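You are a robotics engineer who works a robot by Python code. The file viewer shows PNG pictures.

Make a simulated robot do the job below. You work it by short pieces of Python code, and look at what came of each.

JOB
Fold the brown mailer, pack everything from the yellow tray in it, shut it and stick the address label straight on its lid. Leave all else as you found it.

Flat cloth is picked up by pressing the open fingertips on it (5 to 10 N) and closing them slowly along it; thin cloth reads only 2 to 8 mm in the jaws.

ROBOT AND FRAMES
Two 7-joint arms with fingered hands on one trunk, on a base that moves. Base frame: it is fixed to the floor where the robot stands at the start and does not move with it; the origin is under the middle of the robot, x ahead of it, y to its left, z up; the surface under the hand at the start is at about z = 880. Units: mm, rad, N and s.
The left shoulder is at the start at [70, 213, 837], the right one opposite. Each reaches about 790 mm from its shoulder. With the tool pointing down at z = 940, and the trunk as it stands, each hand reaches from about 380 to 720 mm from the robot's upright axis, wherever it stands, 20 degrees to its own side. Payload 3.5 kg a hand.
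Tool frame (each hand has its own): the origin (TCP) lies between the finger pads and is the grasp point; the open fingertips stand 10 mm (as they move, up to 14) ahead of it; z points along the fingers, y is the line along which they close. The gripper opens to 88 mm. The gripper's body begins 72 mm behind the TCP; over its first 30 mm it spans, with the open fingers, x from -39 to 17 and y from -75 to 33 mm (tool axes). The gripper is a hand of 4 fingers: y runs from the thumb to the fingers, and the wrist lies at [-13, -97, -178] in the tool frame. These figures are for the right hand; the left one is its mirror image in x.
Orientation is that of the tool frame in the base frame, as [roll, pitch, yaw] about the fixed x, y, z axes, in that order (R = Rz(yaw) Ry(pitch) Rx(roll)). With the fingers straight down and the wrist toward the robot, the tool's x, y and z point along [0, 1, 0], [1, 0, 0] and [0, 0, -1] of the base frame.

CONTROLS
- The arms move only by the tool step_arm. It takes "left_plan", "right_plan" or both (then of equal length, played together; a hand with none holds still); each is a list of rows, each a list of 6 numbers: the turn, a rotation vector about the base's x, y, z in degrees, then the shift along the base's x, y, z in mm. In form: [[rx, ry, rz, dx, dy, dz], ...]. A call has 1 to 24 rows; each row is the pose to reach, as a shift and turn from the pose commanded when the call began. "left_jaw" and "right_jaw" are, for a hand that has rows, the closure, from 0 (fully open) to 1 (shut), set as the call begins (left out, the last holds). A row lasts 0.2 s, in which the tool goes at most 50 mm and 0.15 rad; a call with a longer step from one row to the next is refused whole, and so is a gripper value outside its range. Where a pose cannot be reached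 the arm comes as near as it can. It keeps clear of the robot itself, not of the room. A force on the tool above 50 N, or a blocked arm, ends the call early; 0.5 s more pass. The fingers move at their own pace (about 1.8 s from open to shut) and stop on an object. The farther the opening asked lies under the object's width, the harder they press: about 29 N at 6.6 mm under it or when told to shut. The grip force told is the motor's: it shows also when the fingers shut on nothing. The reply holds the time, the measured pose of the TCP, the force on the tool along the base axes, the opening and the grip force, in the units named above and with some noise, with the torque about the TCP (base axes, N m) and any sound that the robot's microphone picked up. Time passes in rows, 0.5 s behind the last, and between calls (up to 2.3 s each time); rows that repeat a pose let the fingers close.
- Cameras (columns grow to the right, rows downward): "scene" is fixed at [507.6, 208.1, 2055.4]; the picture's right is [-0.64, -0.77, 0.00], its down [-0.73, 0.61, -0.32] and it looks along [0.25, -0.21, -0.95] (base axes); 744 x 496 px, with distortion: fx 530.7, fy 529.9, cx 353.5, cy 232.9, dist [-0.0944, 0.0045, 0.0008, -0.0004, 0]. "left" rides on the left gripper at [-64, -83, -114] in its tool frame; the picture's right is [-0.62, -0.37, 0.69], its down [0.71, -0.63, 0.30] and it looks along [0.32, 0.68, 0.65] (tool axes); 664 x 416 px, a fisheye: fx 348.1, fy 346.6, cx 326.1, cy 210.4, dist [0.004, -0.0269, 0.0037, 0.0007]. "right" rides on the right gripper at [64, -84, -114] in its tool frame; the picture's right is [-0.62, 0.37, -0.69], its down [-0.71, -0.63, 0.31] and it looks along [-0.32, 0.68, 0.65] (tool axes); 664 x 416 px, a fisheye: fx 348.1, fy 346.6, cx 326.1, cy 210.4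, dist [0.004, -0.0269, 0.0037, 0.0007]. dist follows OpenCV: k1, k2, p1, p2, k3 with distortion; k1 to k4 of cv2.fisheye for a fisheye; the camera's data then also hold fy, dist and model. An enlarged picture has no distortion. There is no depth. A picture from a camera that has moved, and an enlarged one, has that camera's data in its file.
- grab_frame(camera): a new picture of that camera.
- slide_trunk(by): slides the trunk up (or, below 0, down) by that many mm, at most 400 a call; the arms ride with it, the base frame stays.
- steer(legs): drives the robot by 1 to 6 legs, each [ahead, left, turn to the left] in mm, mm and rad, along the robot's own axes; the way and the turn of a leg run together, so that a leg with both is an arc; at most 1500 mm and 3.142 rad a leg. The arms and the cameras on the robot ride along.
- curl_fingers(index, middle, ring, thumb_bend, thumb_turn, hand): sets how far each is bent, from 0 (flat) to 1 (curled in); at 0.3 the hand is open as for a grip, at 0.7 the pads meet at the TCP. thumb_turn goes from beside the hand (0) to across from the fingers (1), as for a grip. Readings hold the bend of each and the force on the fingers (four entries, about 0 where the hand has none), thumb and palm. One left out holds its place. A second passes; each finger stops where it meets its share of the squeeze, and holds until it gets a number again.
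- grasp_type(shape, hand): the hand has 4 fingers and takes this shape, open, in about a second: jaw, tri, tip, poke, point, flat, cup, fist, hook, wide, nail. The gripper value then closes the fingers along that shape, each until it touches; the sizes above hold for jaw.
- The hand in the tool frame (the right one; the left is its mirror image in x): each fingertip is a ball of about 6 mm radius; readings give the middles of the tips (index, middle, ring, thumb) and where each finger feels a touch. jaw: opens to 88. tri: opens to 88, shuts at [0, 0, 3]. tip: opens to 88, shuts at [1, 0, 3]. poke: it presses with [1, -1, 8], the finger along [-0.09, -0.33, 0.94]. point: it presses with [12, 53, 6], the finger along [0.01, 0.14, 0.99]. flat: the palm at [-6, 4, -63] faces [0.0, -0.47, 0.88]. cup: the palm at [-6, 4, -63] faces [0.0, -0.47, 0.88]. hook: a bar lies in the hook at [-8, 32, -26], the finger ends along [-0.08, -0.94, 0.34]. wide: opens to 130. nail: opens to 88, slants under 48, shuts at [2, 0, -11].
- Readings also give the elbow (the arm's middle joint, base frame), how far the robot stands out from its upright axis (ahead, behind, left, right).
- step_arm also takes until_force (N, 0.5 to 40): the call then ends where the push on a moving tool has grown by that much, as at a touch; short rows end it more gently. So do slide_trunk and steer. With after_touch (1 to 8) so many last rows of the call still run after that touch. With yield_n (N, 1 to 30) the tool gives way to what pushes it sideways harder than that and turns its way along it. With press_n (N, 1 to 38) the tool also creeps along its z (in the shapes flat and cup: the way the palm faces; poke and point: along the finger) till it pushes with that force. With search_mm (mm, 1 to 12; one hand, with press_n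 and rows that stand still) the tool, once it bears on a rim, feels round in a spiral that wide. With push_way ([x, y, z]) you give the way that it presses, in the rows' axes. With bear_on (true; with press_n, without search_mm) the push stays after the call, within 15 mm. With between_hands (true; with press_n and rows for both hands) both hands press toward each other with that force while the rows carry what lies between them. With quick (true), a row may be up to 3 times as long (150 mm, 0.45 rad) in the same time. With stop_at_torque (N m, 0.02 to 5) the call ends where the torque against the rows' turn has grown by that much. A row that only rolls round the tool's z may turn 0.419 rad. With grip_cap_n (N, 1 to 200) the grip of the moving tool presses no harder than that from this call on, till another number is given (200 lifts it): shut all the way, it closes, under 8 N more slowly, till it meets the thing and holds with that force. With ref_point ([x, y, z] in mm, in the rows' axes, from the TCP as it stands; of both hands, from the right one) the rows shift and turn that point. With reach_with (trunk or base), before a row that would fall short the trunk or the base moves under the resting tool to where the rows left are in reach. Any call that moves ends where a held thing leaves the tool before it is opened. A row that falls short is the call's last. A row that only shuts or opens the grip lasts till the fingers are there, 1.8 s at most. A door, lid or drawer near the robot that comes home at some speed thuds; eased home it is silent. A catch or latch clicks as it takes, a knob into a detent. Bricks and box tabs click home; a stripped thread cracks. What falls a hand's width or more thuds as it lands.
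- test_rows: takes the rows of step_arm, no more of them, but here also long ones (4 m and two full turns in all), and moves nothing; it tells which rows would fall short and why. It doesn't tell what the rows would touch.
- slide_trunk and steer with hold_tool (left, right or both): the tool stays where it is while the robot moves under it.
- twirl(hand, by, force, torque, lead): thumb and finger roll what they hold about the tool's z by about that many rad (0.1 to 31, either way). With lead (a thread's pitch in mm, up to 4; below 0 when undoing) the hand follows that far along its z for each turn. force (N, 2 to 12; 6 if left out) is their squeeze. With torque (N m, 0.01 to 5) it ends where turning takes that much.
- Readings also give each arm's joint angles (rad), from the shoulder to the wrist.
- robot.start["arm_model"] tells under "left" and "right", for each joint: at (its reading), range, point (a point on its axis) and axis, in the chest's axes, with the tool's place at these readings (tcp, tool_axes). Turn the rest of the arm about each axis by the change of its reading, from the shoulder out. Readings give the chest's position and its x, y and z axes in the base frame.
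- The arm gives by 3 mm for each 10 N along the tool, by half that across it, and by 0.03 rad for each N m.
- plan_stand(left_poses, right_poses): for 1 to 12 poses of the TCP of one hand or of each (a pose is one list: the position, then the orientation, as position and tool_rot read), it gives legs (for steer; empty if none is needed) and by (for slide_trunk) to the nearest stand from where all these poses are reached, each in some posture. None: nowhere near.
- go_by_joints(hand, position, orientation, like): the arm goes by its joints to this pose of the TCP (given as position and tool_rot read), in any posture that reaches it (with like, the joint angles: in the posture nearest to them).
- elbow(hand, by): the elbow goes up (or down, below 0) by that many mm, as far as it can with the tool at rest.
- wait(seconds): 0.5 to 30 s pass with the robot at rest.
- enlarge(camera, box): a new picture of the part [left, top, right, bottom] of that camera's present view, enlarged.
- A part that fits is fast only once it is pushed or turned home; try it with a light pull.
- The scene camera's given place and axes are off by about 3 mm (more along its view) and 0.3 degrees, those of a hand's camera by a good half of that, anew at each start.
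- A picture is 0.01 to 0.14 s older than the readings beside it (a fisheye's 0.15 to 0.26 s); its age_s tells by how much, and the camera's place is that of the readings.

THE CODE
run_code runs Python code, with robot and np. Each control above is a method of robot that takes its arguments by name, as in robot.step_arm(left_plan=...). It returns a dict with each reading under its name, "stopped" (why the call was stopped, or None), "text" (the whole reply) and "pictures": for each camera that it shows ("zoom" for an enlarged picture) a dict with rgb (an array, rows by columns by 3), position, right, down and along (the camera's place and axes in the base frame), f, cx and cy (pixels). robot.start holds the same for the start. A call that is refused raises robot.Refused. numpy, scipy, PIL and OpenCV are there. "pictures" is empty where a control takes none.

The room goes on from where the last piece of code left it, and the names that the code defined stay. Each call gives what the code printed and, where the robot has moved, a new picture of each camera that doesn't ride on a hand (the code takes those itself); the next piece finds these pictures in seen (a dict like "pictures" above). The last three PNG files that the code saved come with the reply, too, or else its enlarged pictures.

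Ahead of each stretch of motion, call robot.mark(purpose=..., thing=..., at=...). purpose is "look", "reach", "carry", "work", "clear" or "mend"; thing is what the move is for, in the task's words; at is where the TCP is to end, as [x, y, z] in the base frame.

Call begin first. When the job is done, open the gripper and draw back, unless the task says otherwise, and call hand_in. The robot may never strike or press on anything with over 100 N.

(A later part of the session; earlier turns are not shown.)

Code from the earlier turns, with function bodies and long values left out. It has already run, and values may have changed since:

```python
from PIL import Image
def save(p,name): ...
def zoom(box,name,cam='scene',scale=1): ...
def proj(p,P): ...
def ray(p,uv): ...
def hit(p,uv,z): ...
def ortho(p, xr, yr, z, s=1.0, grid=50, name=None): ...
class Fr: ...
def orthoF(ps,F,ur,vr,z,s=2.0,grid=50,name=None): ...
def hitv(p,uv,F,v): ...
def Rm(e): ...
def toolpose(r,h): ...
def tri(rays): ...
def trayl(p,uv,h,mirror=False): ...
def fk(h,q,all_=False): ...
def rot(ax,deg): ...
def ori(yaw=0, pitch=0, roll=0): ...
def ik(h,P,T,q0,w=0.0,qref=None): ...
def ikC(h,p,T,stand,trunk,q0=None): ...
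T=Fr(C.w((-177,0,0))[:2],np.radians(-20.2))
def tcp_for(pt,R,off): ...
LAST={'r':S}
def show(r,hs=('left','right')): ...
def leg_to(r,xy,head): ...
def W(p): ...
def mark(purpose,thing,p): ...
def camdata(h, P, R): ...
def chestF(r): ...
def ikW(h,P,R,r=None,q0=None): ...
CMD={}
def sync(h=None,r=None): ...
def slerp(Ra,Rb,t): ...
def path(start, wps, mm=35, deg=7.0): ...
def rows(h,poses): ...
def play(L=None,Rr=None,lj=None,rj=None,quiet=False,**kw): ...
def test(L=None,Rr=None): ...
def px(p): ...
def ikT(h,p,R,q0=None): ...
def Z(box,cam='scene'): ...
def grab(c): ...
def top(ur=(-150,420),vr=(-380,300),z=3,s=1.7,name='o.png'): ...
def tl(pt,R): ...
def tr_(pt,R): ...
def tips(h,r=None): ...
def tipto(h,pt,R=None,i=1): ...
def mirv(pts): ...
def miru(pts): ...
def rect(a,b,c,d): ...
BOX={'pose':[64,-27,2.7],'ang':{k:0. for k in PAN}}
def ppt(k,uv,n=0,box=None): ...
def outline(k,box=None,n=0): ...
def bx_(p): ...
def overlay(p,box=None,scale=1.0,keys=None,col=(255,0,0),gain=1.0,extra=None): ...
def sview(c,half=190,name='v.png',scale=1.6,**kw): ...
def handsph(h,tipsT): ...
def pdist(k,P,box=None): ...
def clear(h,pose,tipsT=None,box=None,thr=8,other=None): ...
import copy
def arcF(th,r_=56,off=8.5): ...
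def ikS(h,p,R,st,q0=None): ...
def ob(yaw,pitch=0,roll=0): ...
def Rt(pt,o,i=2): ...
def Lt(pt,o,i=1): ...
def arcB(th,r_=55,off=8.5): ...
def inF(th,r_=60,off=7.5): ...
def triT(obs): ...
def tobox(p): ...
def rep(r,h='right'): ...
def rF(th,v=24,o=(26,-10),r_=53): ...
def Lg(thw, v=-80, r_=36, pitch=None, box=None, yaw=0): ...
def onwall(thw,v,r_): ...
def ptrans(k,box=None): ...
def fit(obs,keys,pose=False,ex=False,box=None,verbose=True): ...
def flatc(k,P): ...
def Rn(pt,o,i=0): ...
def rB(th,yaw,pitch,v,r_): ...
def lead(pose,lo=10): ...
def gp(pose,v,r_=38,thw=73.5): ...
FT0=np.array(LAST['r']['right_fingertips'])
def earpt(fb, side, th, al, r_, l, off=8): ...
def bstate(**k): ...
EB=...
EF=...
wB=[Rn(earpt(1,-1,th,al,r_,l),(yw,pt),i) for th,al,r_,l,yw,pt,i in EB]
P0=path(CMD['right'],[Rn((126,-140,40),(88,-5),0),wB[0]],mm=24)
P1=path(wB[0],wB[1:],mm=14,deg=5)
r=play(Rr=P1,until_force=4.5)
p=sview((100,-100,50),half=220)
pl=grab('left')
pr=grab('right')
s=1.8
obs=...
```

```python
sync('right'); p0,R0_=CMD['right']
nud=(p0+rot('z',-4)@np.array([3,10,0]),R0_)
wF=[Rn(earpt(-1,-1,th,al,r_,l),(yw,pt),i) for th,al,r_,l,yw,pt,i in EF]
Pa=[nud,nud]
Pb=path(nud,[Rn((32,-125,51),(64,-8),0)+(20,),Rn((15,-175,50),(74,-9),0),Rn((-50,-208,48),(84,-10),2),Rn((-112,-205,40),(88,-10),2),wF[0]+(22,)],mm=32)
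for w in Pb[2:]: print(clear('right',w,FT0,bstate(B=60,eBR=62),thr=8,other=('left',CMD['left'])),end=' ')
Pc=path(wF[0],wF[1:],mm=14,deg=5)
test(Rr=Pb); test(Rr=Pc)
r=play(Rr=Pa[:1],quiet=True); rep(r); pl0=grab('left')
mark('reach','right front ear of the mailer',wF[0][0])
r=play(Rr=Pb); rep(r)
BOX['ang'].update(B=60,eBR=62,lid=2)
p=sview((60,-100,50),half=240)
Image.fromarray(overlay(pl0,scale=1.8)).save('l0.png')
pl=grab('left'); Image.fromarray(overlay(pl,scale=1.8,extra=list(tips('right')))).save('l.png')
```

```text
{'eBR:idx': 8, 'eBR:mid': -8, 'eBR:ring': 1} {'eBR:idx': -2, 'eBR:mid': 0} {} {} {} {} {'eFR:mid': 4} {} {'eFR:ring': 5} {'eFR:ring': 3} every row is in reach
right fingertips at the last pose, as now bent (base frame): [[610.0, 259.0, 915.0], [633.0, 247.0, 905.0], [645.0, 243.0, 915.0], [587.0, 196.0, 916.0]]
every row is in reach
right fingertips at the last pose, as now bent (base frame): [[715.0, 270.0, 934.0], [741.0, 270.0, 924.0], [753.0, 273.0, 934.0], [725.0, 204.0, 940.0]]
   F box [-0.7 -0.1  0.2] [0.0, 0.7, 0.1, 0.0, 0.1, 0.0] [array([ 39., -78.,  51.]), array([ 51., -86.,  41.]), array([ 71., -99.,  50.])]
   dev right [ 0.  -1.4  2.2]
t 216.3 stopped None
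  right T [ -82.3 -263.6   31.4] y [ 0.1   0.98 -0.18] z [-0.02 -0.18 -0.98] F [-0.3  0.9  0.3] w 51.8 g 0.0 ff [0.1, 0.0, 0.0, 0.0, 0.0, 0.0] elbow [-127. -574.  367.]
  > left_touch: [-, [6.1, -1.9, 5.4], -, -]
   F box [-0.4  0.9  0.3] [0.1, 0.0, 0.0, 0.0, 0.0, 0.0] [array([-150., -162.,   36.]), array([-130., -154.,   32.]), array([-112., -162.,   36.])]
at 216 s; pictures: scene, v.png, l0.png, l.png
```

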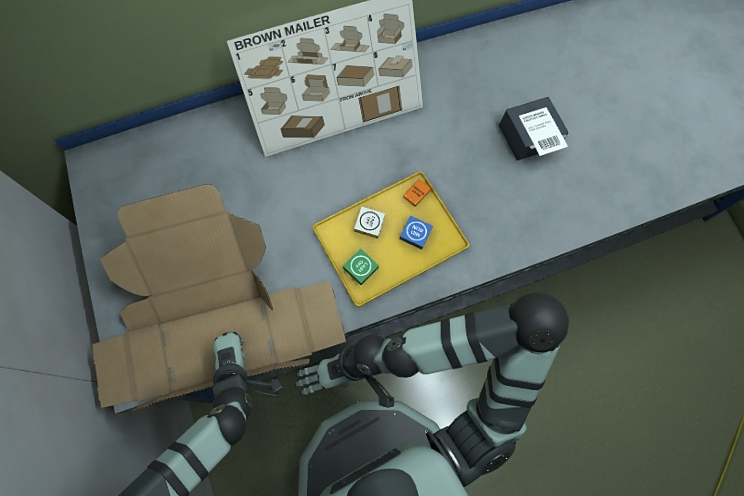

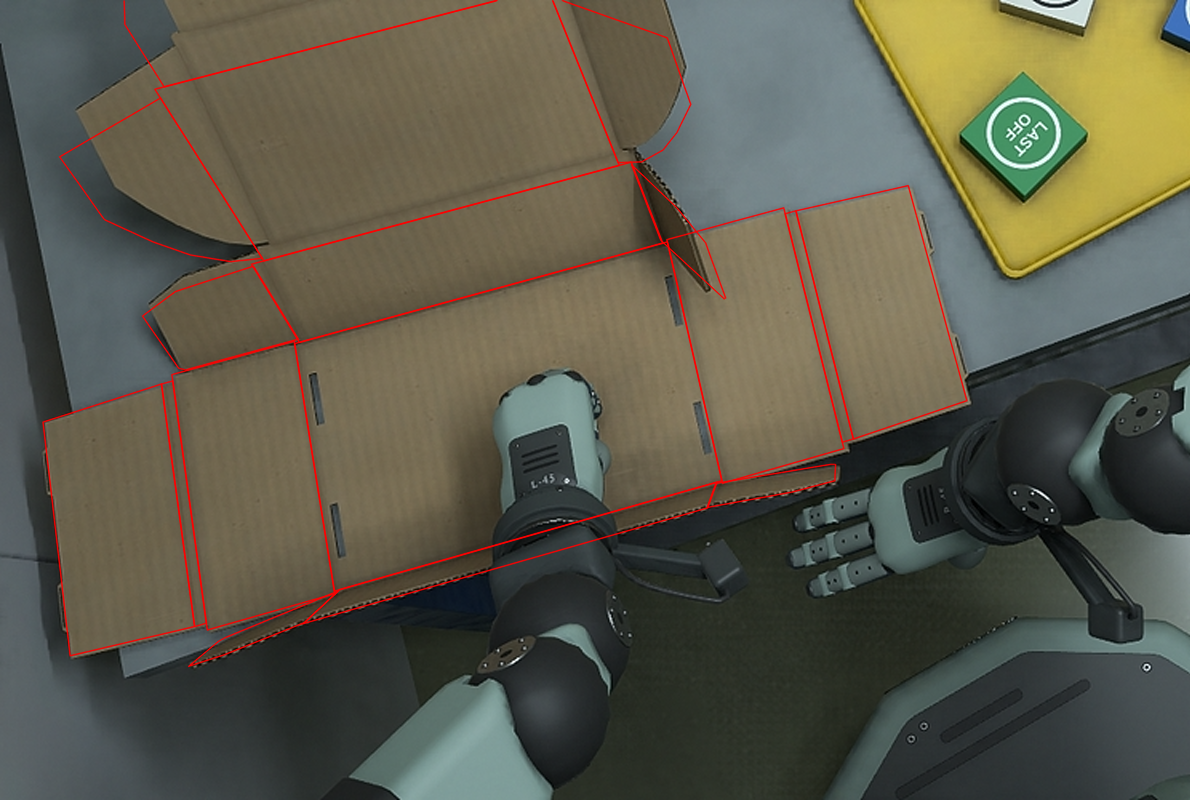

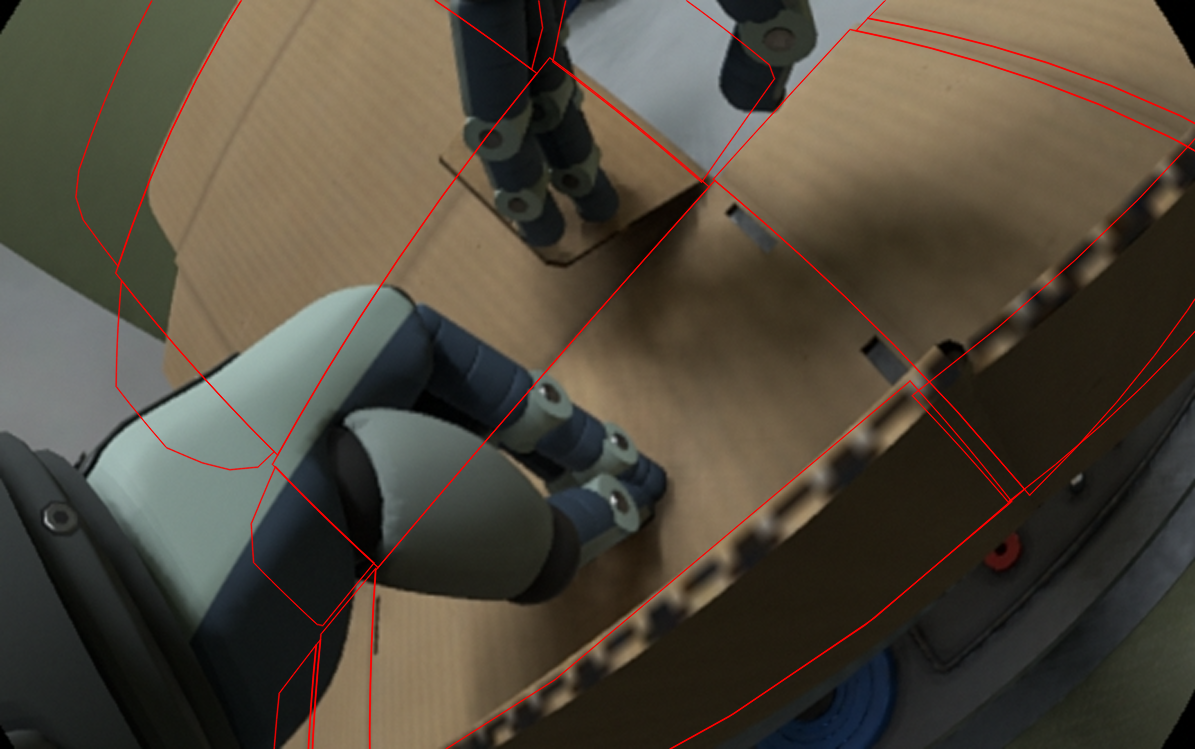

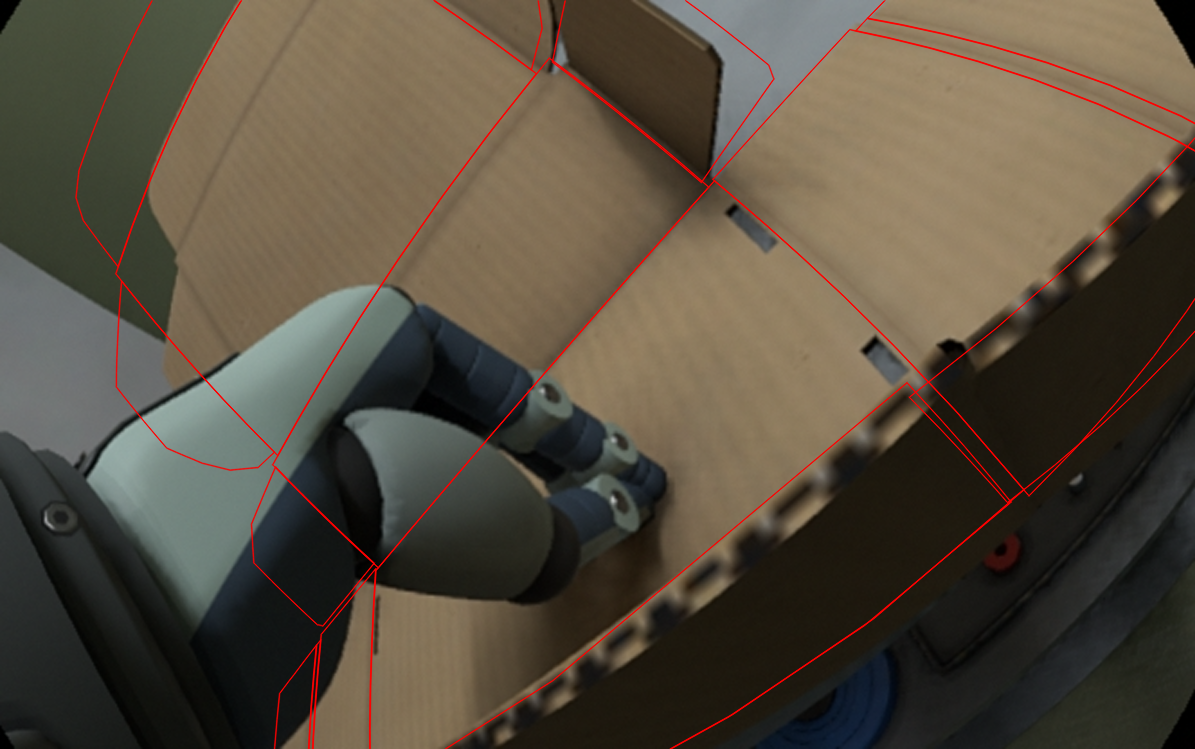

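```python
obs=[(pl,'eBR',(82.5,-188),np.array((709,48))/1.8),(pl,'eBR',(79.5,-185),np.array((720,63))/1.8),
(p,'B',(151.5,-115.5),np.array((637,148))/1.6),(p,'lid',(151.5,108),np.array((265,244))/1.6),(p,'lid',(300.5,108),np.array((172,36))/1.6),(p,'eBR',(79.5,-185),np.array((707,290))/1.6)]
fit(obs,['B','eBR','lid'])
sync('right')
Pc=path(CMD['right'],wF[1:],mm=14,deg=5)
mark('work','right front ear of the mailer (fold in)',wF[-1][0])
r=play(Rr=Pc,until_force=4.5); rep(r); print(r['left_ft_force'])
BOX['ang']['eFR']=124
p=sview((60,-100,50),half=240)
pl=grab('left'); Image.fromarray(overlay(pl,scale=1.8,extra=list(tips('right')))).save('l.png')
pr=grab('right'); Image.fromarray(overlay(pr,scale=1.8,extra=list(tips('right')),gain=1.3)).save('r.png')
```

```text
{'B': 49.1, 'eBR': 68.0, 'lid': -1.3} [ 77.  -28.5  -4. ] dz,pitch,roll(right up) [0 0 0] res mm [ 0.3  0.7 -0.4  0.4 -4.9 -0.7  0.2  0.3 -3.4 -0.7  0.6 -0.3]
   dev right [ 1.   0.8 -2.3]
t 223.6 stopped None
  right T [  52.8 -204.5   51.9] y [-0.36  0.9  -0.24] z [ 0.09 -0.22 -0.97] F [ 0.9 -1.3 -0.4] w 51.8 g 0.5 ff [0.1, 1.4, 0.1, 0.1, 0.1, 0.1] elbow [ -76. -466.  348.]
  > left_touch: [-, [5.8, -0.4, 5.2], -, [-18.8, -21.4, -67.2]]
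  > right_touch: [-, [-6.0, 101.8, -24.9], -, -]
   F box [ 1.  -1.2 -0.4] [0.1, 1.4, 0.1, 0.1, 0.1, 0.1] [array([ -58., -106.,   52.]), array([-47., -86.,  53.]), array([-23., -89.,  52.])]
[-2.9, 4.5, 27.6]
at 224 s; pictures: scene, v.png, l.png, r.png
```

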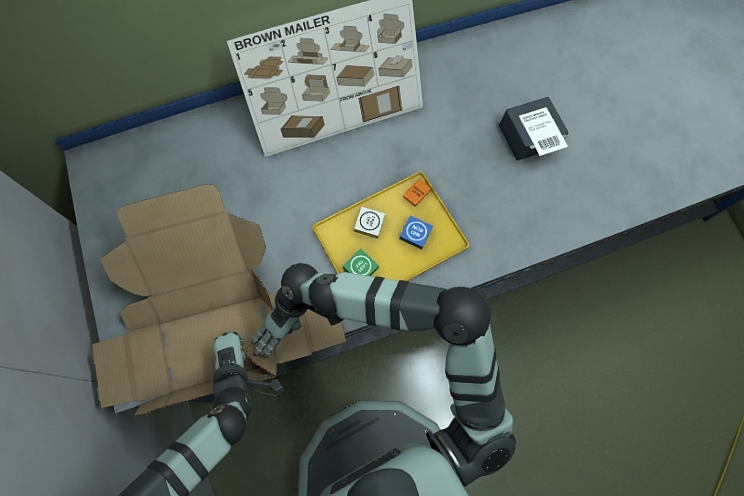

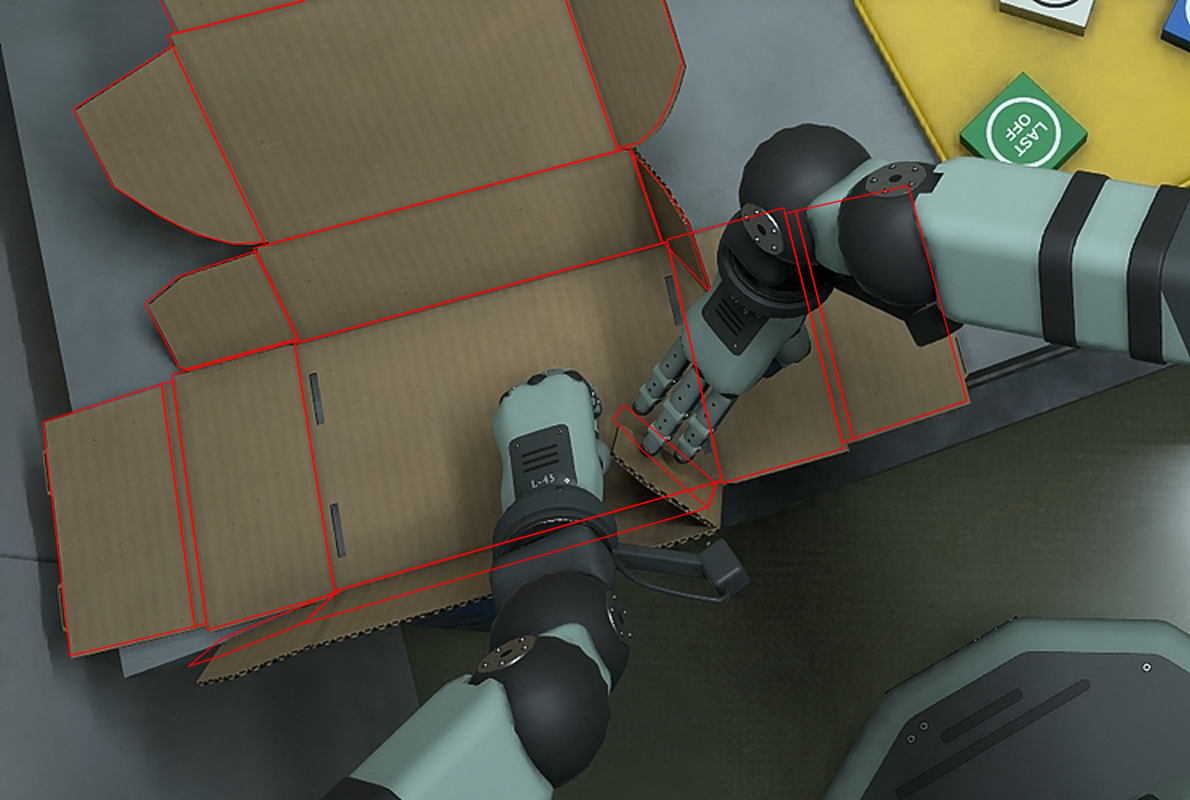

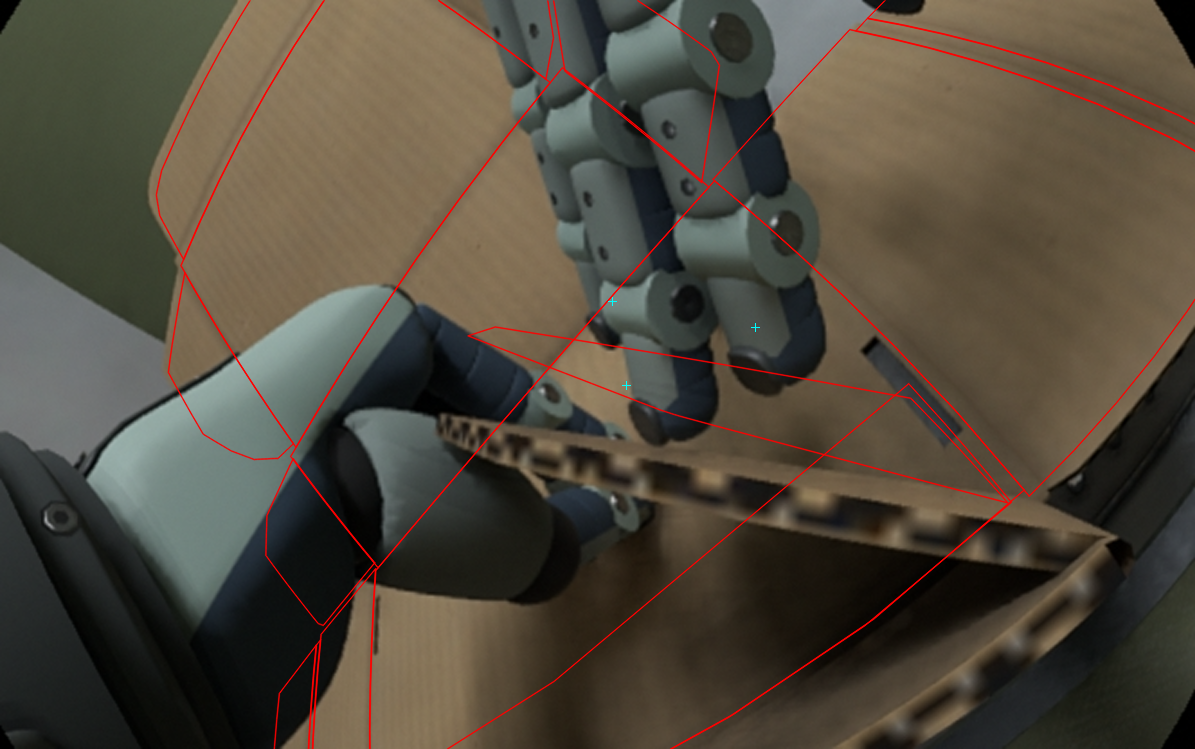

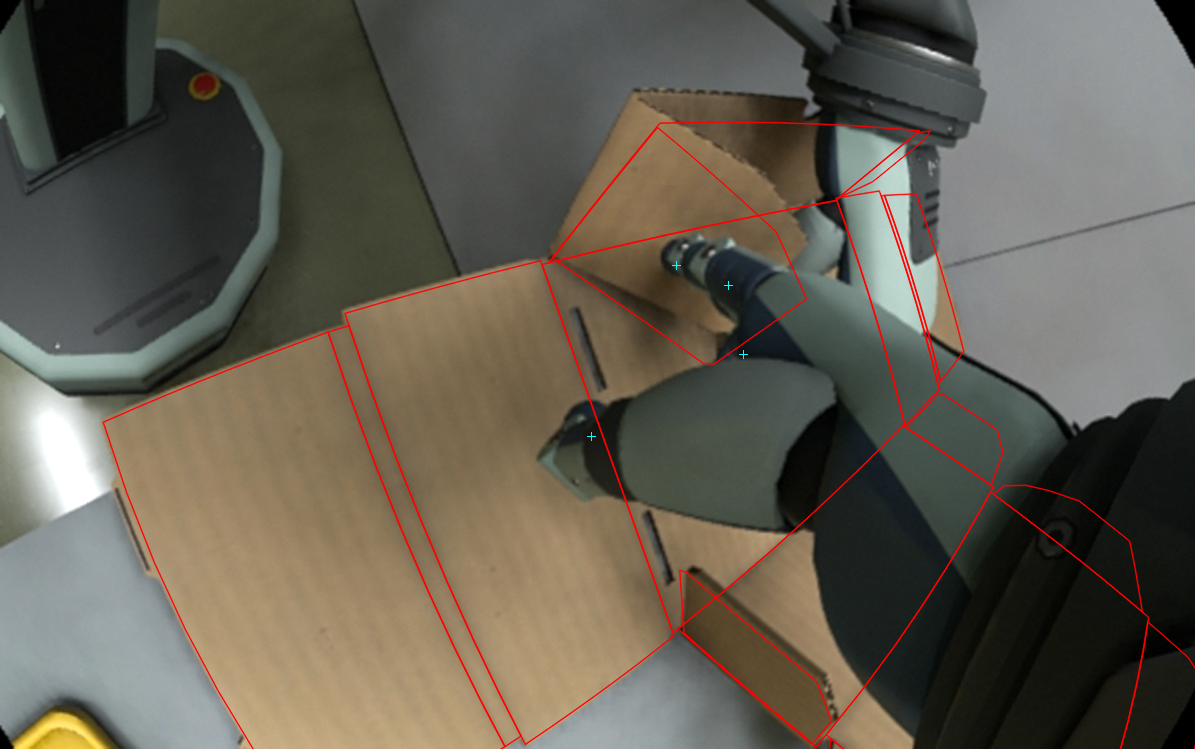

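```python
sync('right'); FT0=np.array([[9.2,82.6,-21.1],[-8.7,89,-15.9],[-28.3,81.1,-19.9],[2.6,16.1,-8.9]])
def RnT(pt,o,i=2):
    R=ori(*o); return (tcp_for(np.array(pt,float),R,FT0[i]),R)
for yw in (60,70,80):
  for pt in (0,10,20):
    w=RnT((-8,-283,-14),(yw,pt)); s=ikT('right',*w); print(yw,pt,w[0].round(0),np.round(s[1],1),s[0].round(2),s[2][-1].round(0))
print([ (j['range']) for j in robot.start['arm_model']['right']['joints']] if 'joints' in robot.start['arm_model']['right'] else robot.start['arm_model']['right'].keys())
Pd=path(CMD['right'],[Rn((-33,-100,48),(112,-13),1)+(14,),Rn((-26,-125,48),(106,-11),1)+(14,),Rn((-34,-175,46),(96,-8),1)+(25,),Rn((-75,-240,35),(84,0),2)],mm=32)
test(Rr=Pd)
mark('clear','right front ear of the mailer',Pd[-1][0])
r=play(Rr=Pd); rep(r); sync('right')
BOX['ang'].update(eFR=70)
p=sview((60,-140,30),half=240)
pl=grab('left'); Image.fromarray(overlay(pl,scale=1.8,extra=list(tips('right')))).save('l.png')
pr=grab('right'); Image.fromarray(overlay(pr,scale=1.8,extra=list(tips('right')),gain=1.3)).save('r.png')
```

```text
60 0 [ -73. -339.  -34.] 47.0 [ 1.41  0.95  2.18  2.47  1.43 -0.11 -0.93] [ -38. -389.  106.]
60 10 [ -71. -335.  -48.] 58.1 [ 0.94  1.05  2.53  2.47  1.3  -0.02 -1.21] [ -32. -414.   73.]
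60 20 [ -67. -329.  -60.] 60.1 [ 0.53  1.33  2.53  2.47  0.7   0.02 -1.6 ] [ -39. -439.   27.]
70 0 [ -62. -350.  -34.] 29.9 [ 1.23  1.02  2.38  2.47  1.43 -0.17 -1.19] [ -36. -410.  102.]
70 10 [ -61. -345.  -48.] 36.4 [ 0.88  1.19  2.53  2.47  1.14 -0.12 -1.43] [ -34. -432.   71.]
70 20 [ -58. -339.  -60.] 35.2 [ 0.53  1.4   2.53  2.47  0.66 -0.09 -1.71] [ -41. -450.   34.]
80 0 [ -50. -358.  -34.] 10.0 [ 1.12  1.05  2.5   2.47  1.43 -0.23 -1.39] [ -36. -422.  100.]
80 10 [ -49. -353.  -48.] 12.7 [ 0.86  1.25  2.53  2.47  1.08 -0.19 -1.59] [ -36. -441.   72.]
80 20 [ -48. -346.  -60.] 9.3 [ 0.57  1.43  2.53  2.47  0.68 -0.18 -1.79] [ -43. -455.   41.]
dict_keys(['at', 'range', 'point', 'axis', 'slides', 'tcp', 'tool_axes'])
right hand would fall short: row 10 (row 10: joint 4 at its end (1 is at the shoulder); short by 4.0 mm and 0.017 rad; the last pose is in reach with the trunk moved by -50.0 mm; with reach_with the robot looks for a place from which the rows are in reach)
right fingertips at the last pose, as now bent (base frame): [[612.0, 177.0, 916.0], [635.0, 179.0, 920.0], [645.0, 158.0, 916.0], [585.0, 116.0, 905.0]]
   dev right [ 2.  -1.   1.2]
t 226.4 stopped None
  right T [ -54.5 -338.6   16.3] y [ 0.16  0.99 -0.  ] z [-0. -0. -1.] F [ 0.5 -0.2 -0.7] w 51.8 g 0.1 ff [0.1, 0.1, 0.1, 0.0, 0.0, 0.0] elbow [-149. -689.  285.]
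  > left_touch: [-, [6.0, -1.7, 5.2], -, -]
  > right hand out of reach, approached as far as the arm can: row 10 (row 10: joint 4 at its end (1 is at the shoulder); short by 4.0 mm and 0.017 rad)
   F box [ 0.5 -0.2 -0.7] [0.1, 0.1, 0.1, 0.0, 0.0, 0.0] [array([-112., -236.,   36.]), array([ -92., -231.,   32.]), array([ -75., -240.,   38.])]
at 226 s; pictures: scene, v.png, l.png, r.png
```

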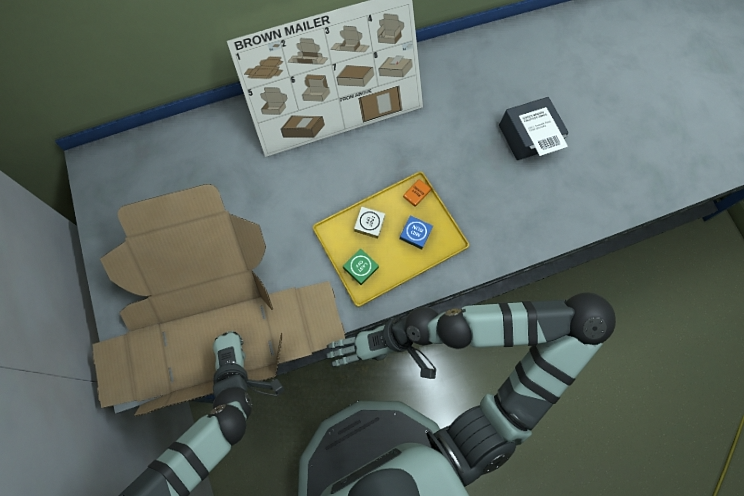

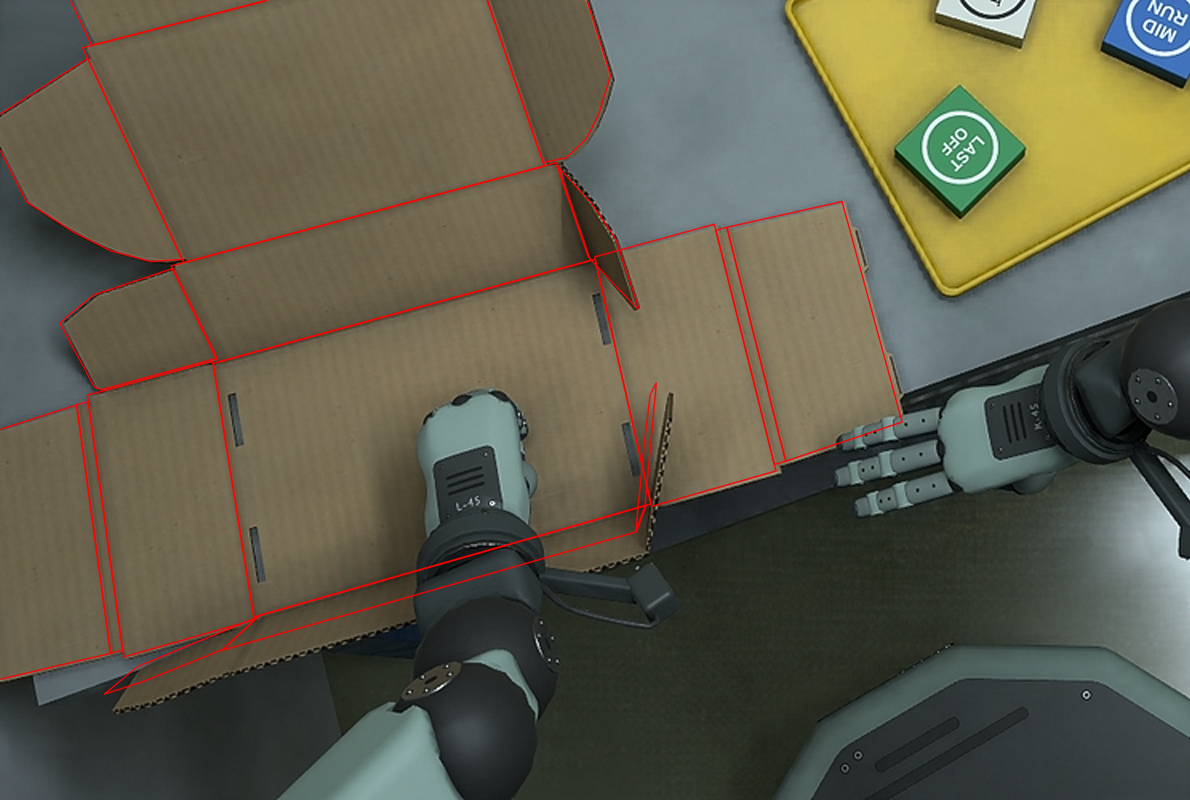

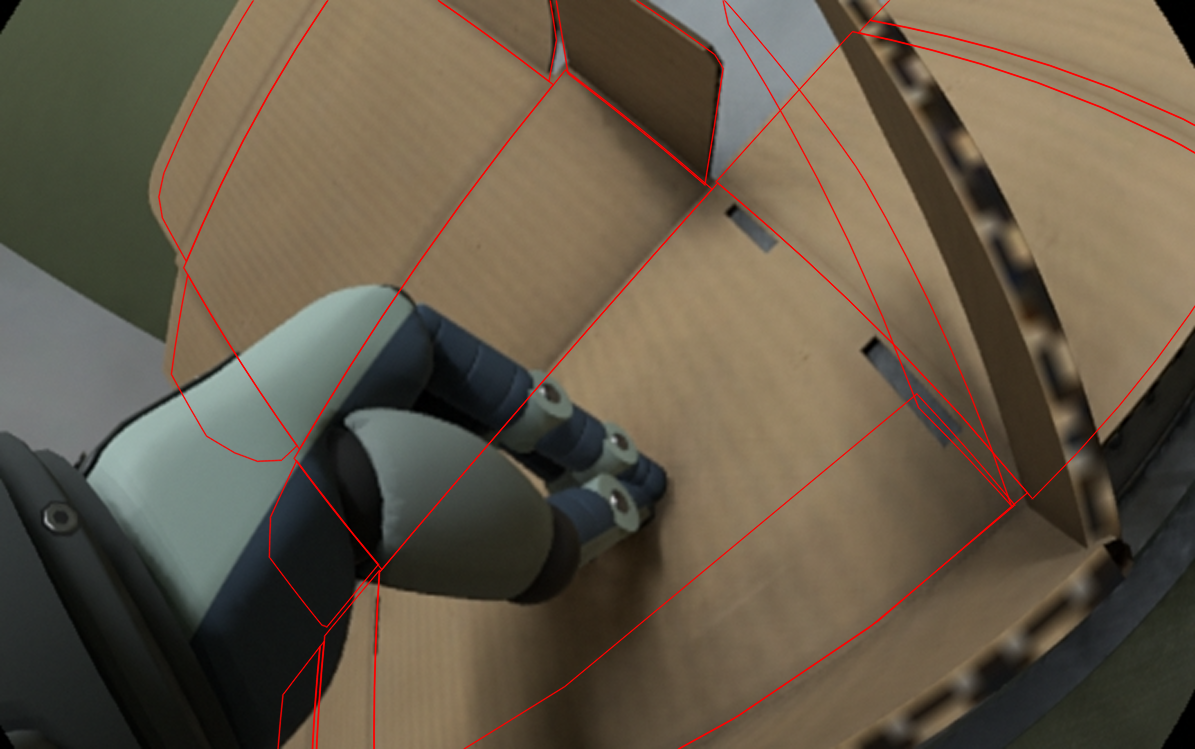

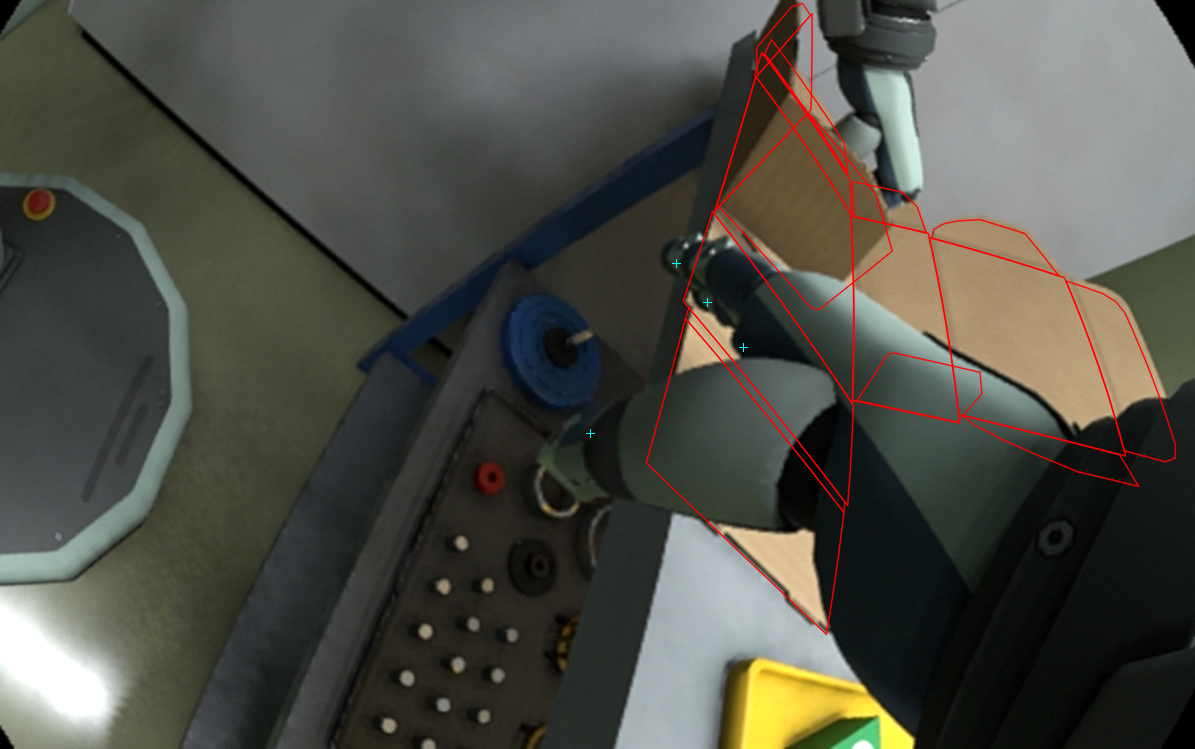

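```python
obs=[(pl,'F',(-151.5,-115.5),np.array((1118,555))/1.8),(p,'eFR',(-79.5,-185),np.array((671,393))/1.6),(p,'eFL',(-133.5,188),np.array((116,711))/1.6),(p,'F',(-151.5,-115.5),np.array((648,552))/1.6)]
fit(obs,['F','eFR'])
FL0=FT0*[-1,1,1]
def LnT(pt,o,i=2):
    R=ori(*o); return (tcp_for(np.array(pt,float),R,FL0[i]),R)
POS={'right':dict(a=RnT((-8,-283,-14),(72,0)),a2=RnT((-8,-283,-14),(76,12)),b=Rn((-10,-206,62),(86,0),2),c=RnT((-7,-212,-14),(74,5)),d=Rn((0,-127,62),(90,0),2),e=(bx_((-15,-150,75)),ob(90,0)),f=(bx_((-15,-115,35)),ob(90,0)),
   hold=(np.array([65,-215,11.]),ori(0,12)),holdL=(np.array([70,-15,11.]),ori(0,12)),it1=(np.array([130,-385,15.]),ori(30,0)),it2=(np.array([258,-577,15.]),ori(-30,0)),it3=(np.array([258,-577,15.]),ori(40,0)),put=(np.array([110,-140,25.]),ori(0,0))),
 'left':dict(g=(bx_((-8,-168,11)),ob(0,12)),h=(bx_((-17,25,11)),ob(0,12)),i=(bx_((235,-40,215)),ob(0,0)),i2=(bx_((-20,-40,285)),ob(0,0)),j=(np.array([-35,-60,55.]),ori(0,0)),
   la=LnT((-8,75,-14),(-60,0)),lb=LnT((70,20,62),(-80,0)),le=LnT((190,-15,30),(-88,-8),0),lf=LnT((-35,-20,35),(-88,-10),2),lp=(np.array([80,-70,35.]),ori(-90,0)))}
for st in [(-387,-266,9.4,100),(-440,-266,0,0),(-440,-266,0,80),(-440,-320,0,40),(-425,-300,-4,60)]:
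    print(st)
    for h in POS:
        o=[]
        for k,w in POS[h].items():
            q,e,pts=ikS(h,w[0],w[1],st,q0=np.array([2.6,0.3,0.65,1.9,0.1,-0.6,-1.0])*(1 if h=='right' else 1) if h=='right' else None)
            o.append(f"{k}:{e:.0f}/{q[3]:.2f}"+(f"/ev{pts[:,1].max():.0f}" if h=='left' else ''))
        print('  ',h,' '.join(o))
print(robot.start['arm_model']['right']['range'],robot.start['arm_model']['left']['range'],LAST['r']['left_joint angles'],LAST['r']['right_joint angles'])
```

```text
{'F': 62.9, 'eFR': 62.2} [ 77.  -28.5  -4. ] dz,pitch,roll(right up) [0 0 0] res mm [-3.1  1.2 -0.1  0.8 -3.8 -0.5 -3.4  1.6]
(-387, -266, 9.4, 100)
   right a:13/2.47 a2:0/2.46 b:0/2.26 c:0/2.47 d:0/2.06 e:0/1.89 f:0/1.79 hold:0/2.12 holdL:33/1.24 it1:0/2.11 it2:0/1.50 it3:0/1.24 put:0/1.64
   left g:0/2.17/ev-22 h:0/2.26/ev195 i:0/0.37/ev-45 i2:0/1.85/ev98 j:17/2.47/ev172 la:0/1.92/ev252 lb:0/1.62/ev193 le:0/0.23/ev142 lf:0/2.07/ev210 lp:0/1.59/ev114
(-440, -266, 0, 0)
   right a:0/2.29 a2:0/2.27 b:0/1.85 c:0/2.23 d:0/1.63 e:0/1.39 f:0/1.33 hold:0/1.83 holdL:55/1.12 it1:0/1.71 it2:0/0.86 it3:0/0.25 put:0/0.99
   left g:0/2.15/ev9 h:0/2.20/ev191 i:33/0.20/ev-53 i2:0/1.39/ev35 j:0/2.42/ev144 la:0/1.82/ev243 lb:0/1.48/ev193 le:16/0.20/ev135 lf:0/1.92/ev187 lp:0/1.46/ev94
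(-440, -266, 0, 80)
   right a:0/2.25 a2:0/2.19 b:0/1.89 c:0/2.18 d:0/1.67 e:0/1.46 f:0/1.36 hold:0/1.81 holdL:32/1.24 it1:0/1.72 it2:0/0.89 it3:0/0.36 put:0/1.07
   left g:0/2.13/ev-8 h:0/2.20/ev193 i:14/0.20/ev-53 i2:0/1.70/ev86 j:4/2.47/ev172 la:0/1.83/ev243 lb:0/1.52/ev193 le:13/0.20/ev136 lf:0/1.98/ev196 lp:0/1.49/ev100
(-440, -320, 0, 40)
   right a:0/2.24 a2:0/2.22 b:0/1.82 c:0/2.14 d:0/1.55 e:0/1.28 f:0/1.17 hold:0/1.60 holdL:73/1.27 it1:0/1.68 it2:0/0.90 it3:0/0.66 put:24/0.85
   left g:0/2.23/ev5 h:0/2.14/ev169 i:23/0.20/ev-68 i2:0/1.53/ev36 j:0/2.44/ev139 la:0/1.58/ev223 lb:0/1.34/ev193 le:27/0.20/ev127 lf:0/1.83/ev128 lp:0/1.42/ev57
(-425, -300, -4, 60)
   right a:0/2.25 a2:0/2.21 b:0/1.85 c:0/2.15 d:0/1.60 e:0/1.35 f:0/1.24 hold:0/1.65 holdL:71/1.34 it1:0/1.70 it2:0/0.91 it3:0/0.61 put:23/0.96
   left g:0/2.32/ev-7 h:0/2.27/ev194 i:0/0.36/ev-66 i2:0/1.72/ev76 j:20/2.47/ev167 la:0/1.74/ev228 lb:0/1.53/ev193 le:3/0.20/ev140 lf:5/1.89/ev191 lp:0/1.60/ev89
[[-1.15192, 2.96706], [-0.40143, 2.56563], [-2.56563, 2.56563], [0.03491, 2.51327], [-1.46608, 1.46608], [-2.00713, 2.00713], [-3.00197, 3.00197]] [[-1.15192, 2.96706], [-0.40143, 2.56563], [-2.56563, 2.56563], [0.03491, 2.51327], [-1.46608, 1.46608], [-2.00713, 2.00713], [-3.00197, 3.00197]] [2.475, 0.585, 0.864, 2.34, 0.85, 0.435, -0.147] [2.681, 1.018, 0.813, 2.512, 0.62, -0.335, -1.178]
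at 226 s; pictures: none, as the robot has not moved
```

```python
pL,RL=CMD['left']
mark('reach','right side panel of the mailer (hold it down)',bx_((-8,-168,11)))
r=play(L=path(CMD['left'],[(pL+[0,0,25],RL,13),(pL+[8,0,108],RL,30)]),quiet=True); sync('left')
print(r['robot x, y, heading'],CMD['left'][0])
hd=np.arctan2(T.R[1,0],T.R[0,0])
leg=leg_to(r,W((-434,-266,0))[:2],hd); print(leg)
r=robot.steer(legs=[leg]); show(r); sync(); print(r['text'][:300])
x,y,th=r['robot x, y, heading']; print(T.l([x,y,0]),np.degrees(th-hd))
p=sview((60,-140,30),half=260)
```

```text
dev left [  0.9   0.4 -14.2]
[295.6, 281.7, -0.19] [ 68.22 -72.81 105.2 ]
[-46.77704564590636, 4.034664341617496, -0.16255650890285456]
t 230.3 stopped None
  left T [  47.  -149.5  103.6] y [ 0.96 -0.19  0.21] z [ 0.2  -0.05 -0.98] F [-0.1 -0.3  0.3] w 0.0 g 21.9 ff [0.0, 0.0, 0.0, 0.1, 0.0, 0.1] elbow [-237.   94.  358.]
  right T [-113.5 -390.8   16. ] y [ 0.32  0.95 -0.  ] z [-0.01 -0.   -1.  ] F [ 0.2 -0.5 -0.1] w 51.8 g 0.1 ff [0.1, 0.0, 0.1, 0.0, 0.1, 0.1] elbow [-268. -722.  286.]
clock: 230.3
left_position: [743.3, 241.4, 983.1]
left_tool_rot: [2.93, 0.005, 1.02]
left_ft_force: [-0.2, -0.2, 0.3]
left_wrist_torque: [-0.01, -0.01, -0.01]
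left_gripper_width: 0.0
left_grasp_force: 21.9
left_shape: jaw
left_bend: [0.7, 0.72, 0.71, 0.74, 1.0]
left_finger forces: [0.0, 0.0, 0.0, 0.
[-435.16 -271.44    0.  ] -0.08270594763114138
at 230 s; pictures: scene, v.png
```

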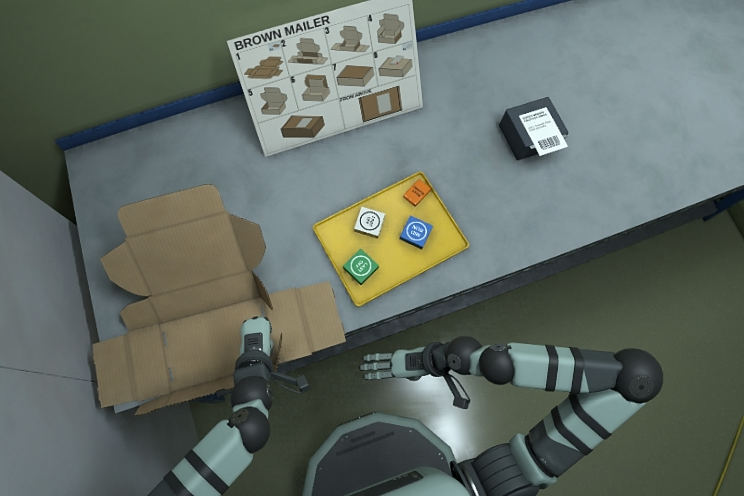

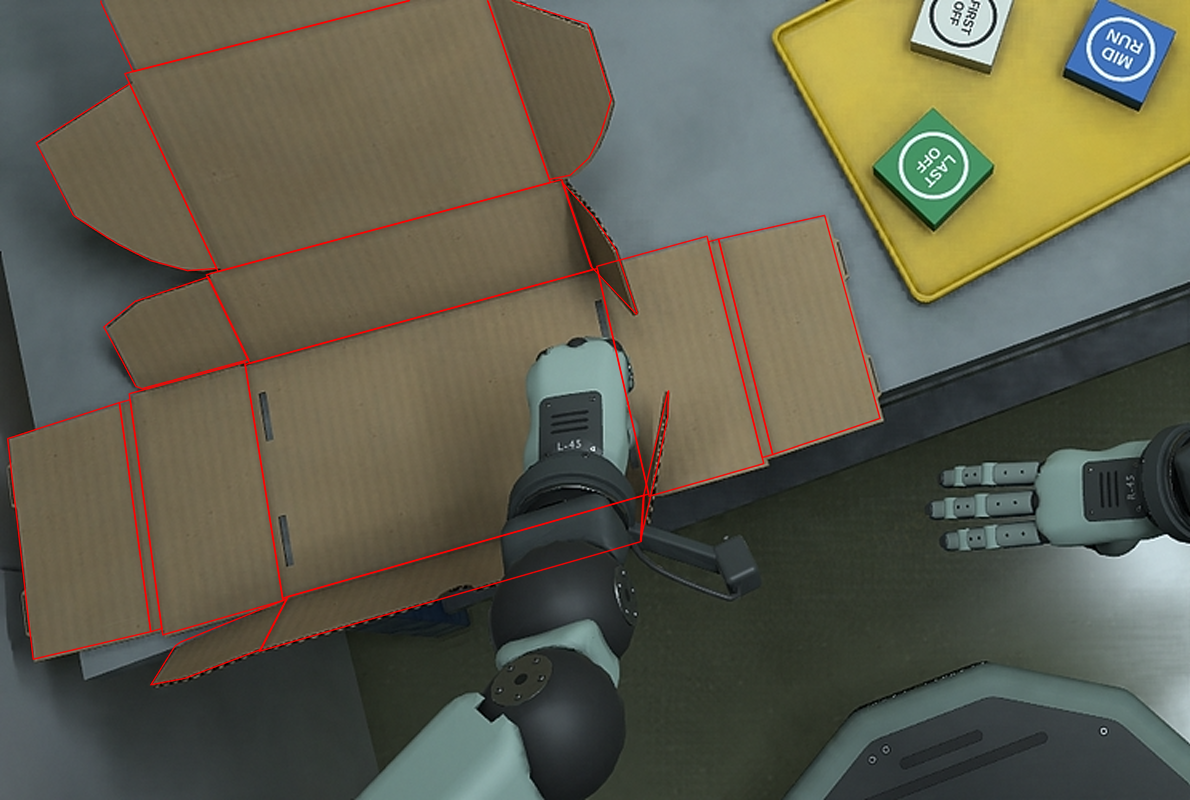

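```python
tl=np.array(LAST['r']['left_fingertips']); print(tl)
cL,radL,nmL=handsph('left',tl)
def dmin(P,rad,ks,b): return min((pdist(k,P,b)-rad).min() for k in ks)
res=[]
for u in (-10,5,20,35):
  for v in (-160,-168,-176):
    for yw in (-15,0,15,30):
      for pt in (0,12):
        for rl in (0,-10):
          w=(bx_((u,v,11)),ob(yw,pt,rl)); P=cL@w[1].T+w[0]
          d=dmin(P,radL,['eFR','eBR','F','B','dR'],BOX)
          if d<2: continue
          ph=60
          while ph<125 and dmin(P,radL,['iR'],bstate(sR=ph))>1: ph+=5
          res.append((ph-5,round(d),u,v,yw,pt,rl))
res.sort(reverse=True); print(res[:25])
```

```text
[[-6.2  2.6  4. ]
 [ 5.9  0.   2.4]
 [23.4  1.4  0.2]
 [ 0.8  0.2  0.1]]
[(95, 5, -10, -160, 0, 0, 0), (90, 5, -10, -160, 15, 0, 0), (90, 4, -10, -168, 0, 0, 0), (90, 4, -10, -176, 0, 0, -10), (85, 6, -10, -176, 0, 0, 0), (85, 4, -10, -168, 15, 0, 0), (80, 2, 5, -176, -15, 12, 0), (75, 7, -10, -176, -15, 0, 0), (75, 6, -10, -176, 15, 0, 0), (75, 4, 5, -176, -15, 0, 0), (70, 4, 5, -176, 30, 0, 0), (70, 4, -10, -176, 30, 0, 0), (60, 8, 5, -176, 30, 12, 0)]
at 230 s; pictures: none, as the robot has not moved
```

```python
gL=bx_((-10,-160,0)); RLg=ob(0,0)
PL=path(CMD['left'],[(gL+[0,0,104],RLg),(gL+[0,0,40],RLg,25),(gL+[0,0,16],RLg,12)],mm=25)
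W0=RnT((-9,-283,-18),(76,10))
PR=path(CMD['right'],[RnT((-45,-300,-14),(75,8)),(W0[0],W0[1],14)],mm=20)
test(PL,PR)
for w in PL[2:]: print(clear('left',w,thr=5),end='')
r=play(PL,PR); 
r=play(L=[CMD['left']]*5,press_n=20,push_way=[0,0,-1],bear_on=True); rep(r,'left'); sync('right'); print(tips('right'))
p=sview((40,-180,30),half=200,extra=list(tips('right')))
pl=grab('left'); Image.fromarray(overlay(pl,scale=1.8,extra=list(tips('right')))).save('l.png')
pr=grab('right'); Image.fromarray(overlay(pr,scale=1.8,extra=list(tips('right')),gain=1.3)).save('r.png')
```

```text
every row is in reach
left fingertips at the last pose, as now bent (base frame): [[739.0, 196.0, 894.0], [741.0, 208.0, 896.0], [750.0, 223.0, 898.0], [738.0, 202.0, 898.0]]
right fingertips at the last pose, as now bent (base frame): [[610.0, 158.0, 862.0], [631.0, 155.0, 860.0], [641.0, 138.0, 863.0], [581.0, 102.0, 840.0]]
{}{}{}{}{'eFR:thumb': 5, 'eBR:mid': 4}{'eBR:ring': 4, 'oR:idx': 3, 'oR:mid': 5}   dev left [0.2 0.4 3.1]
   dev right [-3.4  0.2  1. ]
t 233.0 stopped None
  left T [  56.  -187.    19.1] y [ 1.   -0.07  0.  ] z [ 0.  0. -1.] F [ 0.5 -0.4 -0.5] w 0.0 g 21.8 ff [0.0, 0.0, 0.0, 0.1, 0.0, 0.0] elbow [-174.   21.  354.]
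  right T [ -58.3 -350.1  -50.7] y [0.24 0.96 0.18] z [ 0.04  0.17 -0.98] F [ 0.  -0.1  0.6] w 51.8 g 0.0 ff [0.1, 0.1, 0.0, 0.0, 0.1, 0.1] elbow [-200. -701.  246.]
t 234.2 stopped None
  left T [  57.8 -187.    12.1] y [ 1.   -0.07  0.02] z [ 0.02 -0.01 -1.  ] F [ 0.6  2.4 19. ] w 0.0 g 21.9 ff [0.2, 0.0, 0.0, 0.0, 0.1, 0.0] elbow [-170.   15.  349.]
   F box [ 0.5  2.4 19. ] [0.2, 0.0, 0.0, 0.0, 0.1, 0.0] [array([  -7., -164.,   10.]), array([  -8., -152.,   10.]), array([  -7., -136.,   12.])]
[[ -50.2 -273.8  -17.1]
 [ -28.7 -270.5  -19.7]
 [ -13.6 -282.2  -16.8]
 [ -57.6 -336.3  -39.6]]
at 234 s; pictures: scene, v.png, l.png, r.png
```

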